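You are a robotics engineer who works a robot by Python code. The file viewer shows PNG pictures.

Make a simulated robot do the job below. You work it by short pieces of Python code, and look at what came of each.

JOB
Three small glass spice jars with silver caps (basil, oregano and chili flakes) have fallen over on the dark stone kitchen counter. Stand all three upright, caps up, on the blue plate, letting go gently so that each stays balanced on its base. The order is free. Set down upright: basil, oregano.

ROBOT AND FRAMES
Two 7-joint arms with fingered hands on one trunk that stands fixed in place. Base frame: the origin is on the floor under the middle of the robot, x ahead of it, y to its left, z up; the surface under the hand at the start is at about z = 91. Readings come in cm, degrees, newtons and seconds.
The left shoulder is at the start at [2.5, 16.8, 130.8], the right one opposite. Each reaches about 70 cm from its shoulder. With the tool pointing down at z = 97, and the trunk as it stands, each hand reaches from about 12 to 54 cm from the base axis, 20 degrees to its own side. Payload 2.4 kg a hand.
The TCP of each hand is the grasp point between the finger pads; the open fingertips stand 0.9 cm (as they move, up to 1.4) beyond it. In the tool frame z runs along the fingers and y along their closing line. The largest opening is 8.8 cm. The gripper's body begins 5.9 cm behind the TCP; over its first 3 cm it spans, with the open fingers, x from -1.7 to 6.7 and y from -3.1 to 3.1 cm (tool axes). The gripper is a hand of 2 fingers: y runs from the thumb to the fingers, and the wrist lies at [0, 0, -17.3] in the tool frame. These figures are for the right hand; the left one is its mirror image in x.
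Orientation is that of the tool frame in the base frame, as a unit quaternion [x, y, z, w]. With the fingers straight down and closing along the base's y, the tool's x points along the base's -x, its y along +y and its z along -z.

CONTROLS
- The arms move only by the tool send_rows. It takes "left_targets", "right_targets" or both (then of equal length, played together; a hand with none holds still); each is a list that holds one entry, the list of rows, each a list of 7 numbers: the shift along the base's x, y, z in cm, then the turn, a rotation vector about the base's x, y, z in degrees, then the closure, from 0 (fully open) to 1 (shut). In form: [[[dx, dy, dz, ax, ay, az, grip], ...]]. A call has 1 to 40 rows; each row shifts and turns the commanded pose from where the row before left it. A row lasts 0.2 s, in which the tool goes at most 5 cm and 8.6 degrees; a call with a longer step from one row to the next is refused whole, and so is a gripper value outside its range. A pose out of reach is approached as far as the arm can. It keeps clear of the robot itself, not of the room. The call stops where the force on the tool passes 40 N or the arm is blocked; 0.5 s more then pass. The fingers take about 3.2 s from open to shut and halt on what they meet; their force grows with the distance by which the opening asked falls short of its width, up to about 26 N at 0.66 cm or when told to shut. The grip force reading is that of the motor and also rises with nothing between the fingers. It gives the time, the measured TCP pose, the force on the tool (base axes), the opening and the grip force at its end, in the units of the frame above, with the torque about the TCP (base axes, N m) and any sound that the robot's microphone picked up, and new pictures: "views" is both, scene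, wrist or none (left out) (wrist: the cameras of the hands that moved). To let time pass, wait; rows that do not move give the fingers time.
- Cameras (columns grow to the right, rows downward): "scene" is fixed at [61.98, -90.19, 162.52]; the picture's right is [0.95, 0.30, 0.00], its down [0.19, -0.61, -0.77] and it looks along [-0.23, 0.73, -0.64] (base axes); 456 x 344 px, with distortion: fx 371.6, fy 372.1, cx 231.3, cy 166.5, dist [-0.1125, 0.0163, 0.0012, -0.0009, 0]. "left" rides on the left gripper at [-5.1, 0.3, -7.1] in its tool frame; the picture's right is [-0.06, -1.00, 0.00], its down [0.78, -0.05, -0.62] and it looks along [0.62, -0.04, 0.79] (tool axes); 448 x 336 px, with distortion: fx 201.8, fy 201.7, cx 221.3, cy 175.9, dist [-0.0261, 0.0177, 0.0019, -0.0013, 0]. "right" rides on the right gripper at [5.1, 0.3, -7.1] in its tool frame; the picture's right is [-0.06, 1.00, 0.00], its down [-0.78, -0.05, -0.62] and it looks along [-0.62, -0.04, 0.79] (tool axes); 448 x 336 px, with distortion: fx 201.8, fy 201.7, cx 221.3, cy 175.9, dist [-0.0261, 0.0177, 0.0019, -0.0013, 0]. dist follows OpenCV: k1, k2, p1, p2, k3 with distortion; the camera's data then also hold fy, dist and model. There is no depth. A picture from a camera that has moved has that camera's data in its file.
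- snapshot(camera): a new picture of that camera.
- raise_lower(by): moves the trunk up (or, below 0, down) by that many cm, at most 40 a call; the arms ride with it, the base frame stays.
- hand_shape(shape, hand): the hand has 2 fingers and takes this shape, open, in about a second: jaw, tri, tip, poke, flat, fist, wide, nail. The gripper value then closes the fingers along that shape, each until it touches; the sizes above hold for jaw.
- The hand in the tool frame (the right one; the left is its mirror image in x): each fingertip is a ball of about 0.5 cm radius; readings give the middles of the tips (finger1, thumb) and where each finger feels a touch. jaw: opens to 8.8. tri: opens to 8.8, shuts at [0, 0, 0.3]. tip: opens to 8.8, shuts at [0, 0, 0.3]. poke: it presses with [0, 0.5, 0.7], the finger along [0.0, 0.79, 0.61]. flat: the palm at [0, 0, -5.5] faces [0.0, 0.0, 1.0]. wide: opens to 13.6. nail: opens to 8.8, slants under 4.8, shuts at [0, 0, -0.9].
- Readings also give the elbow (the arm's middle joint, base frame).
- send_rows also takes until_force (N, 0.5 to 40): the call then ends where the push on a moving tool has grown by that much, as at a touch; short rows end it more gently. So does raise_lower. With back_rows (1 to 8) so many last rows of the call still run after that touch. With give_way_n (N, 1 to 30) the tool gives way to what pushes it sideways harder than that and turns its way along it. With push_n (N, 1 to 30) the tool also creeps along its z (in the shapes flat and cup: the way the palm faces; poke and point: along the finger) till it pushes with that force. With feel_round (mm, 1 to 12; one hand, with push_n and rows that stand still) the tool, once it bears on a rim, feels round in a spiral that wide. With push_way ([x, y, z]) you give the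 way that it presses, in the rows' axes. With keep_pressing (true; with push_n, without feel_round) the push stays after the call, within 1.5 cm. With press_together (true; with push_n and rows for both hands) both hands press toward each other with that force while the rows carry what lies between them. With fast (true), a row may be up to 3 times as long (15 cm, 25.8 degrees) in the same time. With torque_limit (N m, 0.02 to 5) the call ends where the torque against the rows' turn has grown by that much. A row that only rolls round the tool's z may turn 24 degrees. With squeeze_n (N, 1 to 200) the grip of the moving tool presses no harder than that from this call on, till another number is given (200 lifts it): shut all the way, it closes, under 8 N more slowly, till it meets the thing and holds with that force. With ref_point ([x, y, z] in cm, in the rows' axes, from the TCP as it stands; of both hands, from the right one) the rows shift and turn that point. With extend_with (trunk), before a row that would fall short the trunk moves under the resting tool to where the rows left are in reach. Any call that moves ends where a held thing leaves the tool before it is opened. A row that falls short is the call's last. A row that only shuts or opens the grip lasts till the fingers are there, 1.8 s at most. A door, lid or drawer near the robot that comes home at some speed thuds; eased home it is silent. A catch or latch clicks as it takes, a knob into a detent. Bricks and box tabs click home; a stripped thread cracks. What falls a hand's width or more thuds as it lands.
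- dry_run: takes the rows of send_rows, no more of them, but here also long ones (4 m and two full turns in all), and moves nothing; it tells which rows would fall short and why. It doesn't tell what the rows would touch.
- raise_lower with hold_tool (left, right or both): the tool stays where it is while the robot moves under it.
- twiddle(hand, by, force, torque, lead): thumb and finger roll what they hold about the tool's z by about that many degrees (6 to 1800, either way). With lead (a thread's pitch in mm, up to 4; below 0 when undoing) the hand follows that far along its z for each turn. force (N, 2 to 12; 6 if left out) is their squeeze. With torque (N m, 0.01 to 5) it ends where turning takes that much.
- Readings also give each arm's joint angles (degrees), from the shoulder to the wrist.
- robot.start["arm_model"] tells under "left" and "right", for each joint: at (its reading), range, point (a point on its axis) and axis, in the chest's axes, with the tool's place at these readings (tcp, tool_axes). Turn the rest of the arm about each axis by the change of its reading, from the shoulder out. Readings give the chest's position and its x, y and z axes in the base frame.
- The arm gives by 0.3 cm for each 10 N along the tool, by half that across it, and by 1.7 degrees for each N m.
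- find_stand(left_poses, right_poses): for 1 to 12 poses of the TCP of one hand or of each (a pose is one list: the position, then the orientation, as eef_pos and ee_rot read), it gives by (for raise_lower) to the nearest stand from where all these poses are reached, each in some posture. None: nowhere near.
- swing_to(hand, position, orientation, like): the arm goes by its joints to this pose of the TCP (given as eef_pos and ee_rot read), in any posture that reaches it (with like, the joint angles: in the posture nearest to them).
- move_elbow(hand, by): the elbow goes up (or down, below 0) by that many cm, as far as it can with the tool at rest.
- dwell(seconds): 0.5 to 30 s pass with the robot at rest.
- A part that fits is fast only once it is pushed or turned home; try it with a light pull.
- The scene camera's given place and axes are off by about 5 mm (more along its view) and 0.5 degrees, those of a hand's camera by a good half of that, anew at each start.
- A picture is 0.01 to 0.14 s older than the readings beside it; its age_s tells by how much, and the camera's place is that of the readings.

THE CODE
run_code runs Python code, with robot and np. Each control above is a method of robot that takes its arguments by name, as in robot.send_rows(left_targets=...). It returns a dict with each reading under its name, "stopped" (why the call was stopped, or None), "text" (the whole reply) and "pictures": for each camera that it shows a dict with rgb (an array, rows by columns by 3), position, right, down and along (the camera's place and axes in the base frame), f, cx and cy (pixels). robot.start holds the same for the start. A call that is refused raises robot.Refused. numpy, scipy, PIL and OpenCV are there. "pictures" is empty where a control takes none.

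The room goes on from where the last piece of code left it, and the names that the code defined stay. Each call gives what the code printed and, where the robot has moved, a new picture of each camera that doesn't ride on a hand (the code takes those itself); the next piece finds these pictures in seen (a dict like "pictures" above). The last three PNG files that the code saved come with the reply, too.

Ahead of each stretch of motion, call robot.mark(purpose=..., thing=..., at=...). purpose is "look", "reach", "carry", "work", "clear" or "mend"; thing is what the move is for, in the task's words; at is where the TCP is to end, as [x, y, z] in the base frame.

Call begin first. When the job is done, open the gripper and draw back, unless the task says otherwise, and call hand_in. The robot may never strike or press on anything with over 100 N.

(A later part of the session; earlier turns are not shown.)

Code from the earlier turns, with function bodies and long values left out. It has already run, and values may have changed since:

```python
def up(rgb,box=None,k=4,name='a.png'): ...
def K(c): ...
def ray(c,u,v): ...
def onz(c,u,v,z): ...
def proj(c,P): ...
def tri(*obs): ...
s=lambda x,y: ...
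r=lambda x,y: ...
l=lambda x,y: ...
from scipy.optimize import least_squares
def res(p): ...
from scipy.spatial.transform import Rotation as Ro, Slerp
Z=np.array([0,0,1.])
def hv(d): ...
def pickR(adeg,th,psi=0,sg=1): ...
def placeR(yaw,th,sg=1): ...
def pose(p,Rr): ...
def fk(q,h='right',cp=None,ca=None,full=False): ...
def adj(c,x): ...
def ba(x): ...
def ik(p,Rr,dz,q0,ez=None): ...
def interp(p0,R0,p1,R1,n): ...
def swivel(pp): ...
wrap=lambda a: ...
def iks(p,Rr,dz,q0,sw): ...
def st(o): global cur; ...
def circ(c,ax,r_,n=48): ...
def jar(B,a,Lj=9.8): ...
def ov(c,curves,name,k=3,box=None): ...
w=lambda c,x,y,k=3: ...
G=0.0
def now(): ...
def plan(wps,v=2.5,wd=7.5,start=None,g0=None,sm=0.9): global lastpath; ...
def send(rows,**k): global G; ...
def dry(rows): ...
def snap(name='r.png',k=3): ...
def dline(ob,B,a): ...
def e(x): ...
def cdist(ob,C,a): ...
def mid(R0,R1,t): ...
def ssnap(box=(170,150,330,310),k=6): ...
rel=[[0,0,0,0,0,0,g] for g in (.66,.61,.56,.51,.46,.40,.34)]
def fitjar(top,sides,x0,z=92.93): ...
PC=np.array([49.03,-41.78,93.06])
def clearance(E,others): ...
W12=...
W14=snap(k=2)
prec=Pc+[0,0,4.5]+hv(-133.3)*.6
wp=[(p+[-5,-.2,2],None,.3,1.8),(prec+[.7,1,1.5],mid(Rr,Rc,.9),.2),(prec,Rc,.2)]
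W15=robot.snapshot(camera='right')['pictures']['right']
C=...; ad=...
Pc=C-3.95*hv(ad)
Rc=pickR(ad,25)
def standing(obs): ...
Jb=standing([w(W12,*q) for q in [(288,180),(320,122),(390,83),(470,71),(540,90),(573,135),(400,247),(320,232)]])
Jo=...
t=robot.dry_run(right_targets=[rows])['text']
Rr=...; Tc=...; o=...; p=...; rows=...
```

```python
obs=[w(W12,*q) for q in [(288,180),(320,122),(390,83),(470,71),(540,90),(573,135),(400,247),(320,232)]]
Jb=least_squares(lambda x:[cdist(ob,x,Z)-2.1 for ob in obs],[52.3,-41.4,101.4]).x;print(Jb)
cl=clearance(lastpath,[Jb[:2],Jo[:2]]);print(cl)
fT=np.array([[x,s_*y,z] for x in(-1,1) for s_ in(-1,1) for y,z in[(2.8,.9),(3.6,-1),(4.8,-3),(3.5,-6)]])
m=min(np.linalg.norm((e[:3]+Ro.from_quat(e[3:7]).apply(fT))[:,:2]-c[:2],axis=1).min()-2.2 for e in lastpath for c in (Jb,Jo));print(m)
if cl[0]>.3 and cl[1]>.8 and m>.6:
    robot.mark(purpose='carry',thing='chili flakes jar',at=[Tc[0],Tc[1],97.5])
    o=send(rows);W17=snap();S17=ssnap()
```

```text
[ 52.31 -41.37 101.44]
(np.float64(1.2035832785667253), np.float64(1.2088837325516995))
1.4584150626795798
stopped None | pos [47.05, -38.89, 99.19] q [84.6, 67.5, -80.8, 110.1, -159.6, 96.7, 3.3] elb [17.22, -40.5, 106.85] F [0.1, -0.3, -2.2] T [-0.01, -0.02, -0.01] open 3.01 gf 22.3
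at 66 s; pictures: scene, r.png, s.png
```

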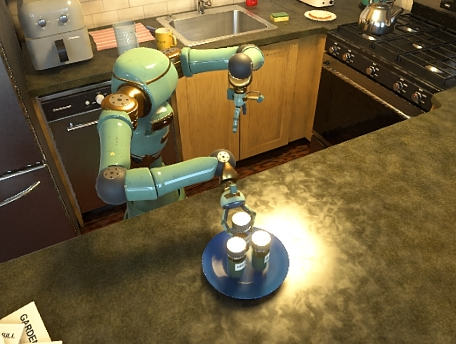

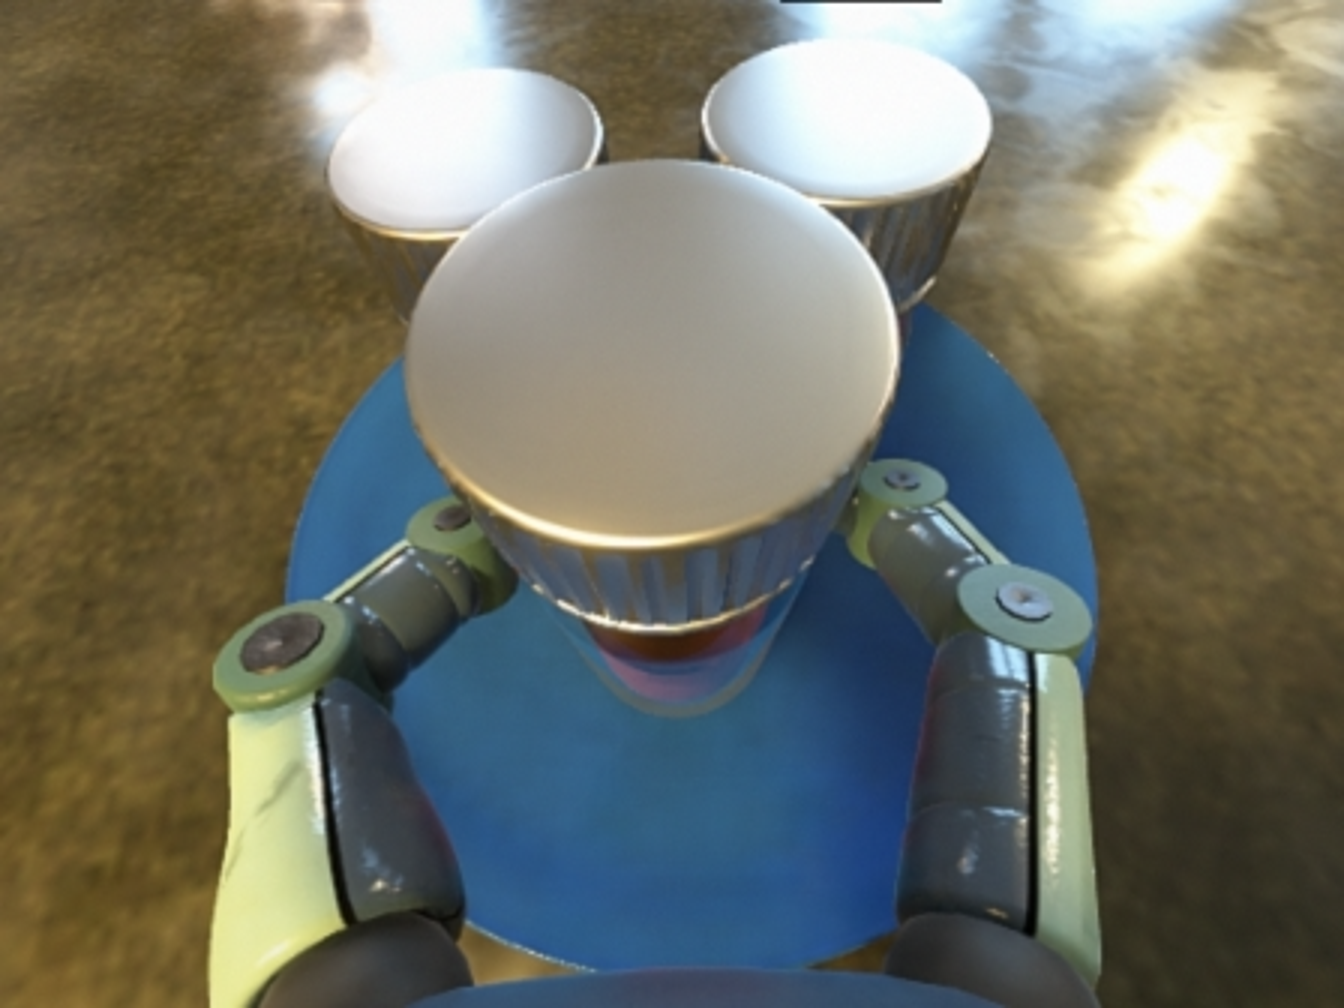

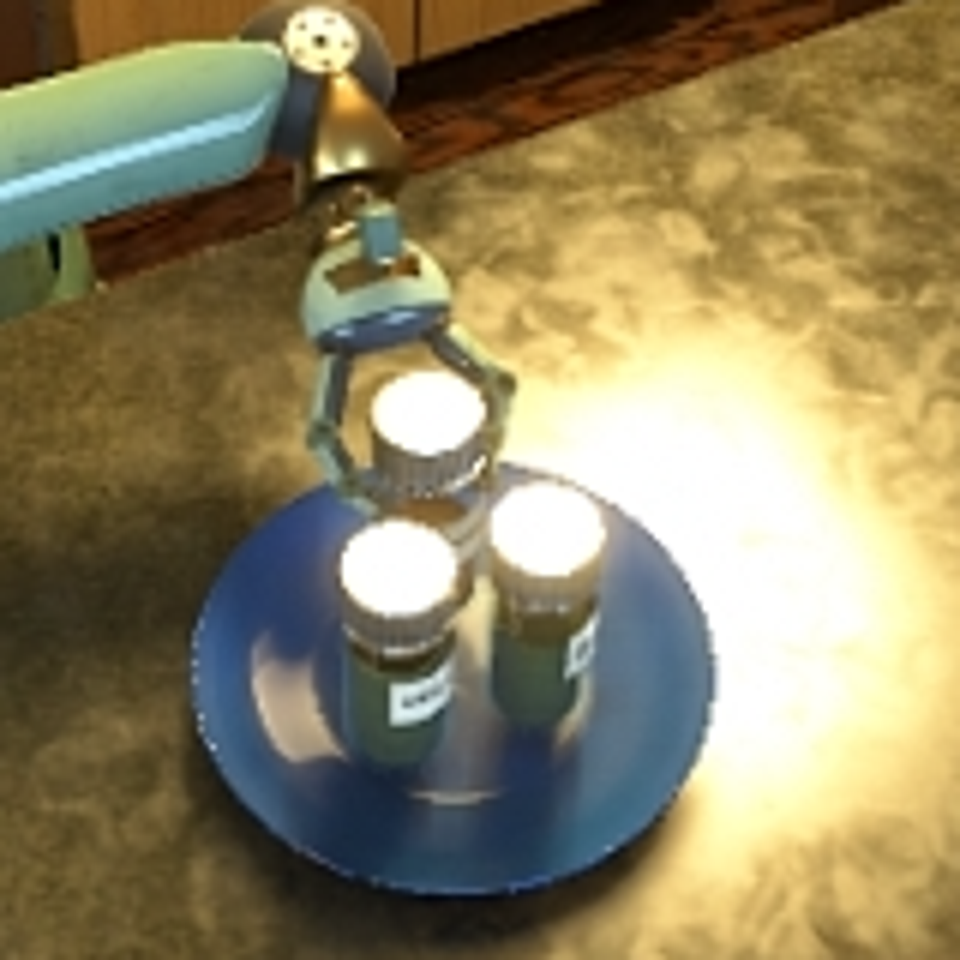

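```python
d=hv(-55)*.14;a=hv(35)*.65
o=send([[d[0],d[1],-.37,a[0],a[1],0,G]]*3+[[0,0,-.12,0,0,0,G]]*10,until_force=3)
p,Rr=now()
W18=snap('a.png',2)
if o['stopped'] and 97.1<p[2]<97.8:
    robot.mark(purpose='clear',thing='chili flakes jar',at=(p-10*hv(-55)+[0,0,12]).tolist())
    o=send(rel)
W19=snap(k=2);S19=ssnap()
p,Rr=now()
rows=plan([(p-4.5*hv(-55)+[0,0,2],None,.3,1.6),(p-10*hv(-55)+[0,0,12],placeR(-45,35),0.)]);dry(rows)
```

```text
stopped stopped in row 8 (right hand): the force on the tool changed by as much as was asked; the commanded pose now lies on the row's line, as far along as the tool got | pos [47.27, -39.28, 97.66] q [83.1, 67.3, -81.0, 108.3, -158.8, 94.6, 4.0] elb [17.29, -40.8, 106.17] F [-0.2, -0.1, 0.3] T [0.0, -0.02, 0.02] open 3.04 gf 21.9
stopped None | pos [47.26, -39.32, 97.64] q [83.0, 67.3, -81.0, 108.3, -158.8, 94.5, 4.0] elb [17.29, -40.8, 106.17] F [-0.4, -0.2, -0.9] T [0.01, -0.03, -0.01] open 5.48 gf 0.2
10 every row is in reach
right fingertips at the last pose, as now bent (base frame): [[39.4, -33.8, 109.4], [44.2, -28.9, 109.4]]
at 71 s; pictures: scene, a.png, r.png, s.png
```

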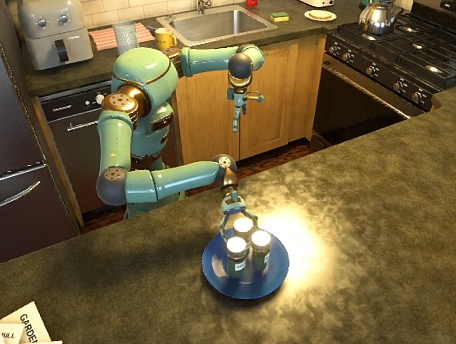

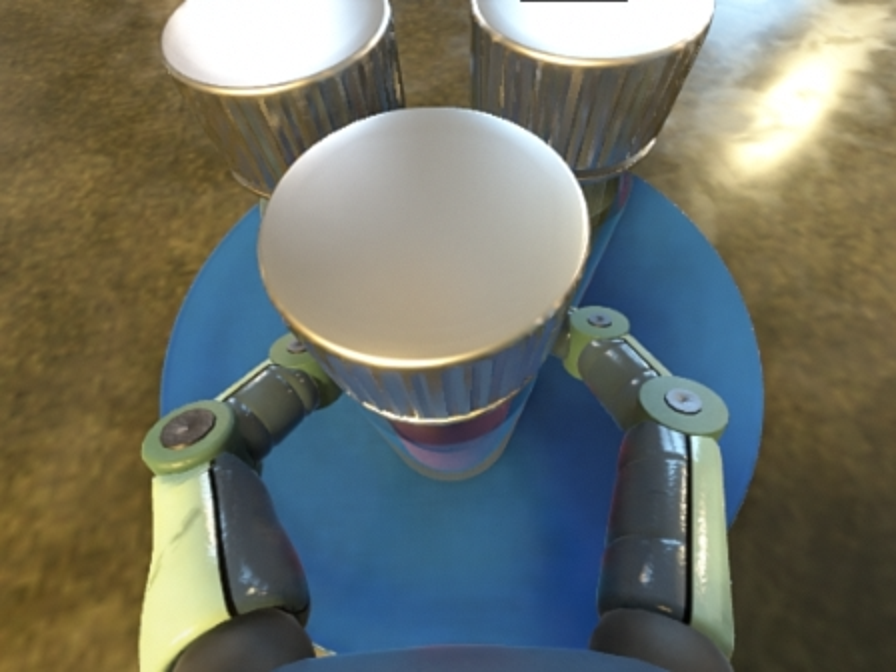

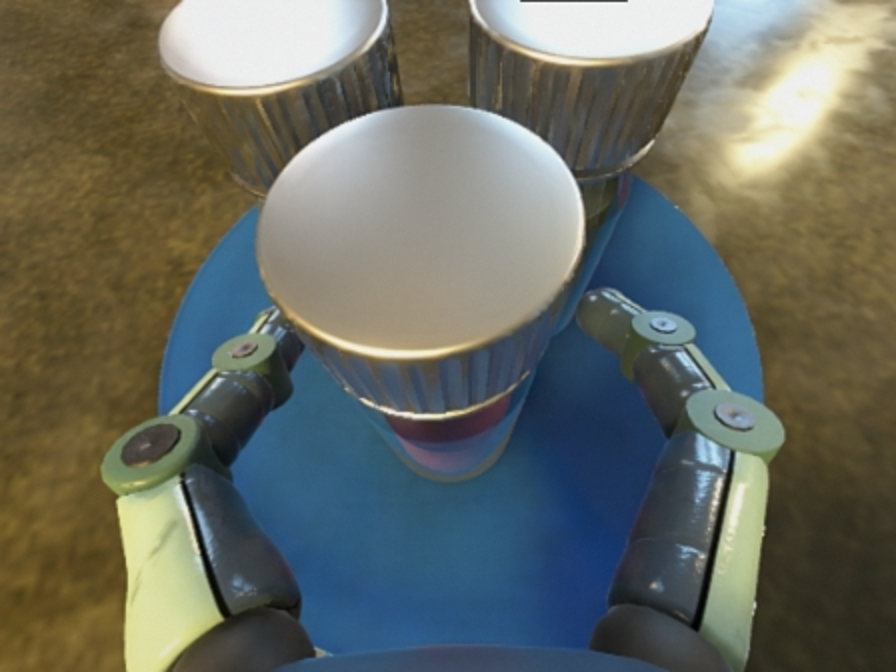

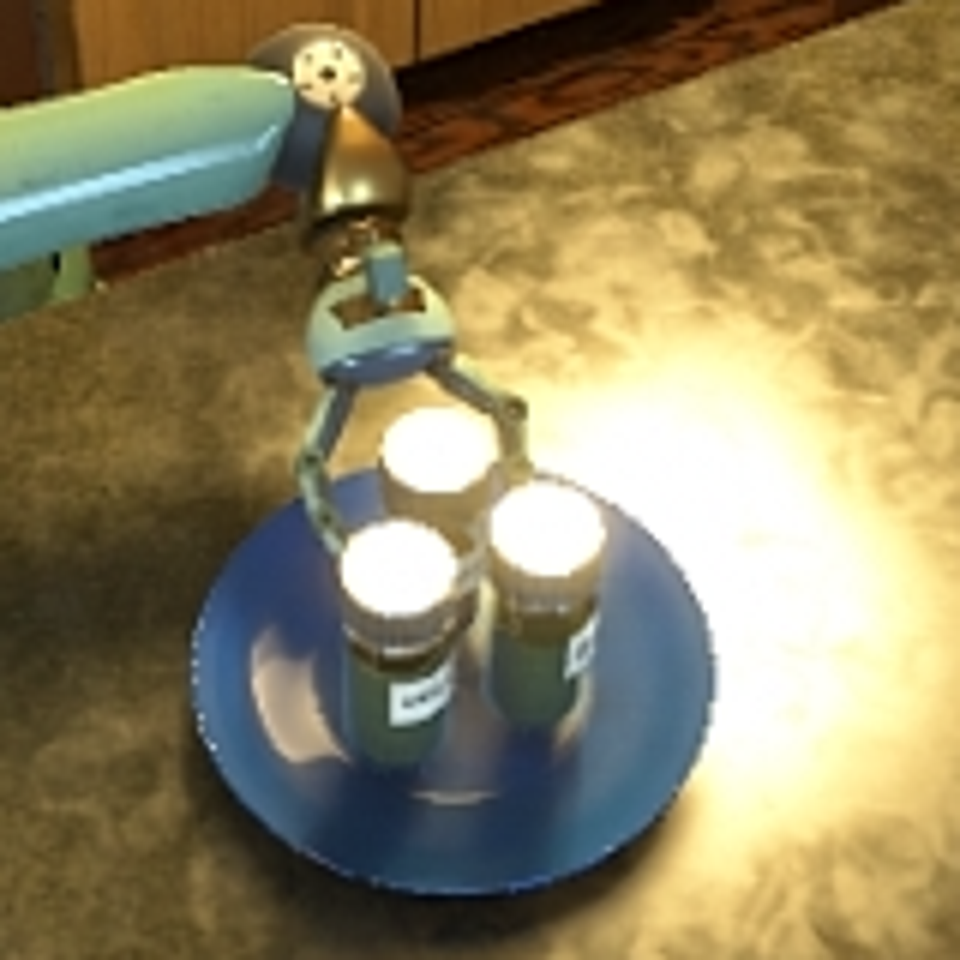

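```python
o=send(rows);W20=snap();S20=ssnap()
```

```text
stopped None | pos [41.79, -31.2, 109.74] q [100.9, 65.6, -69.8, 124.5, -133.2, 114.4, -6.9] elb [17.94, -40.2, 110.9] F [0.1, 1.0, -0.5] T [0.0, 0.0, 0.01] open 8.66 gf 0.1
at 74 s; pictures: scene, r.png, s.png
```

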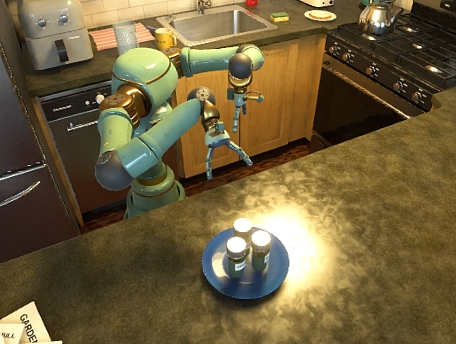

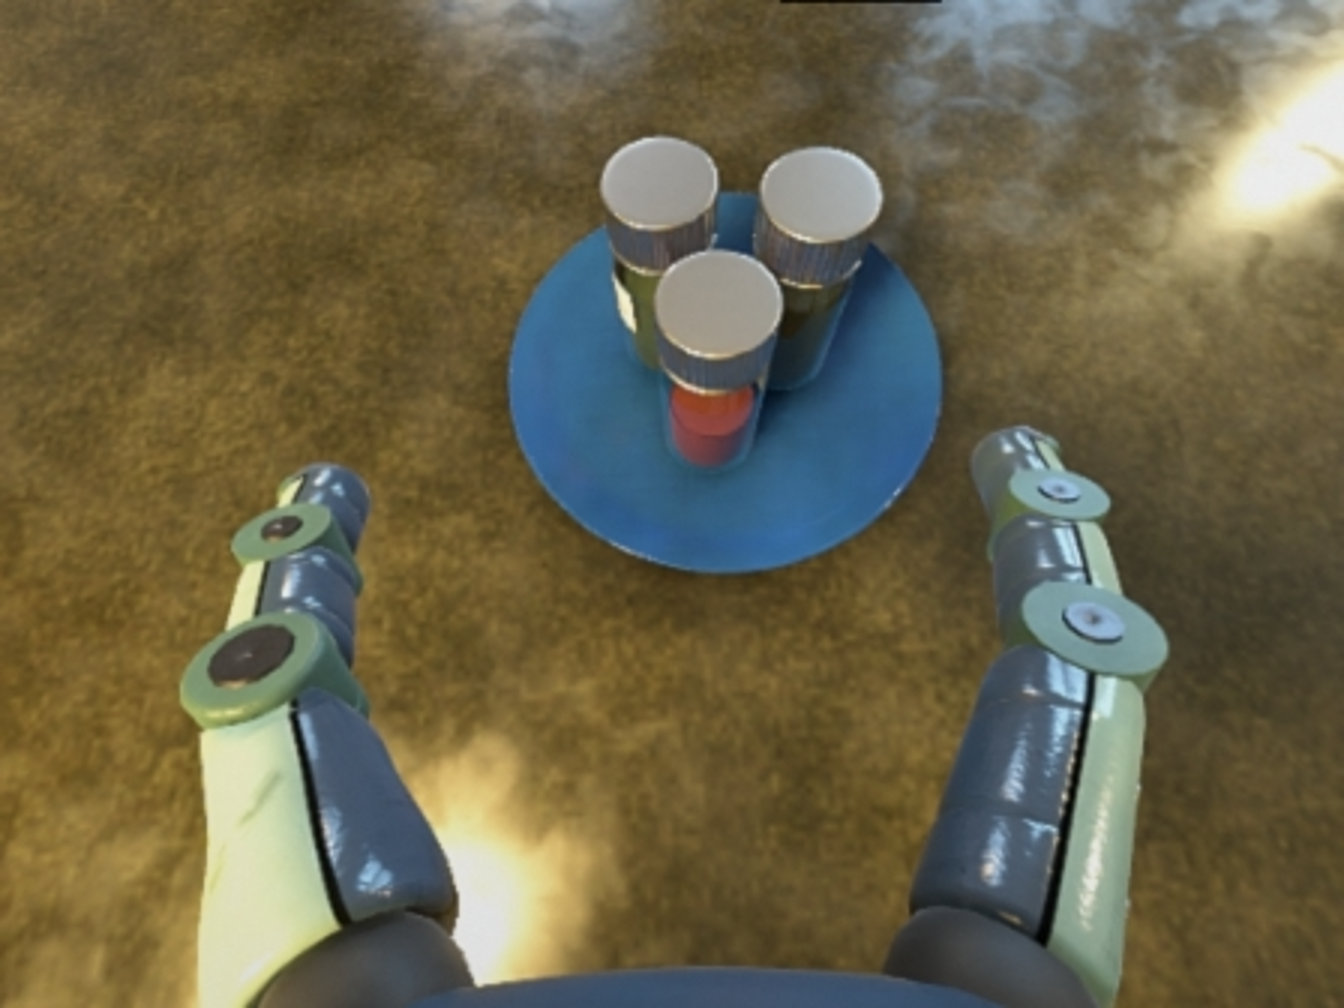

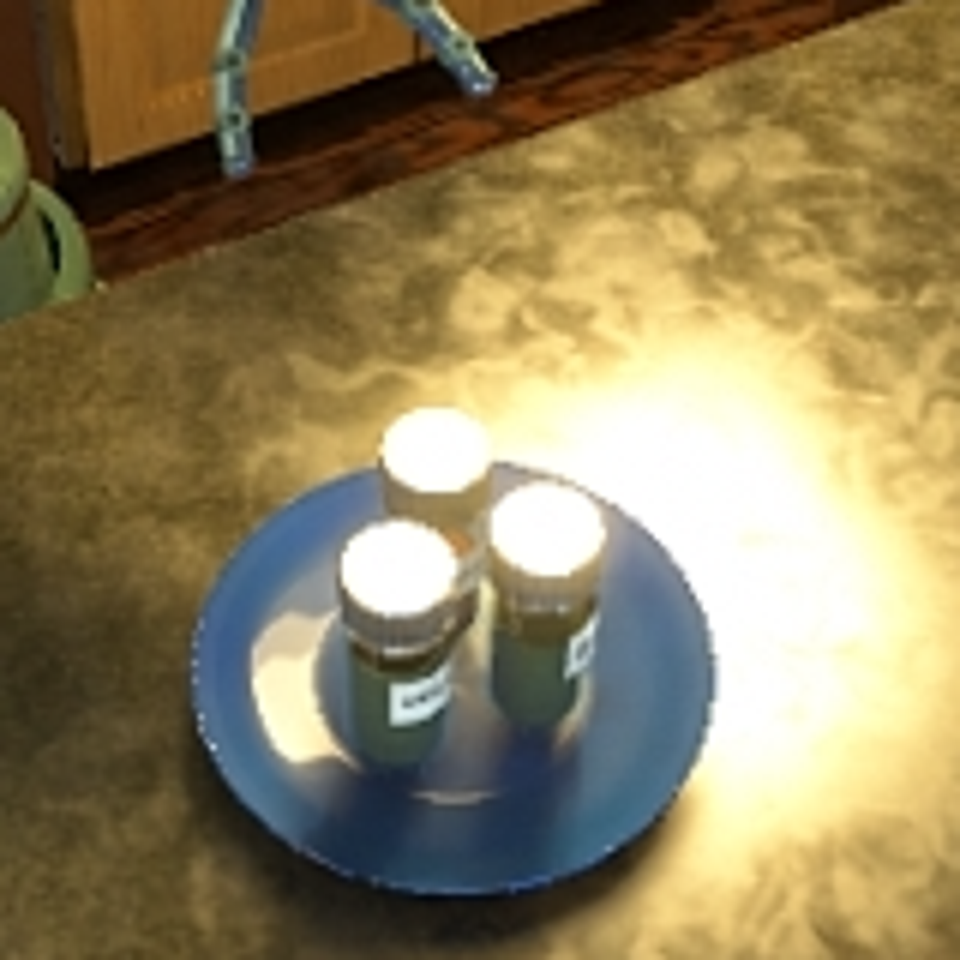

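Request:
hand_in()

```text
Handed in.
```

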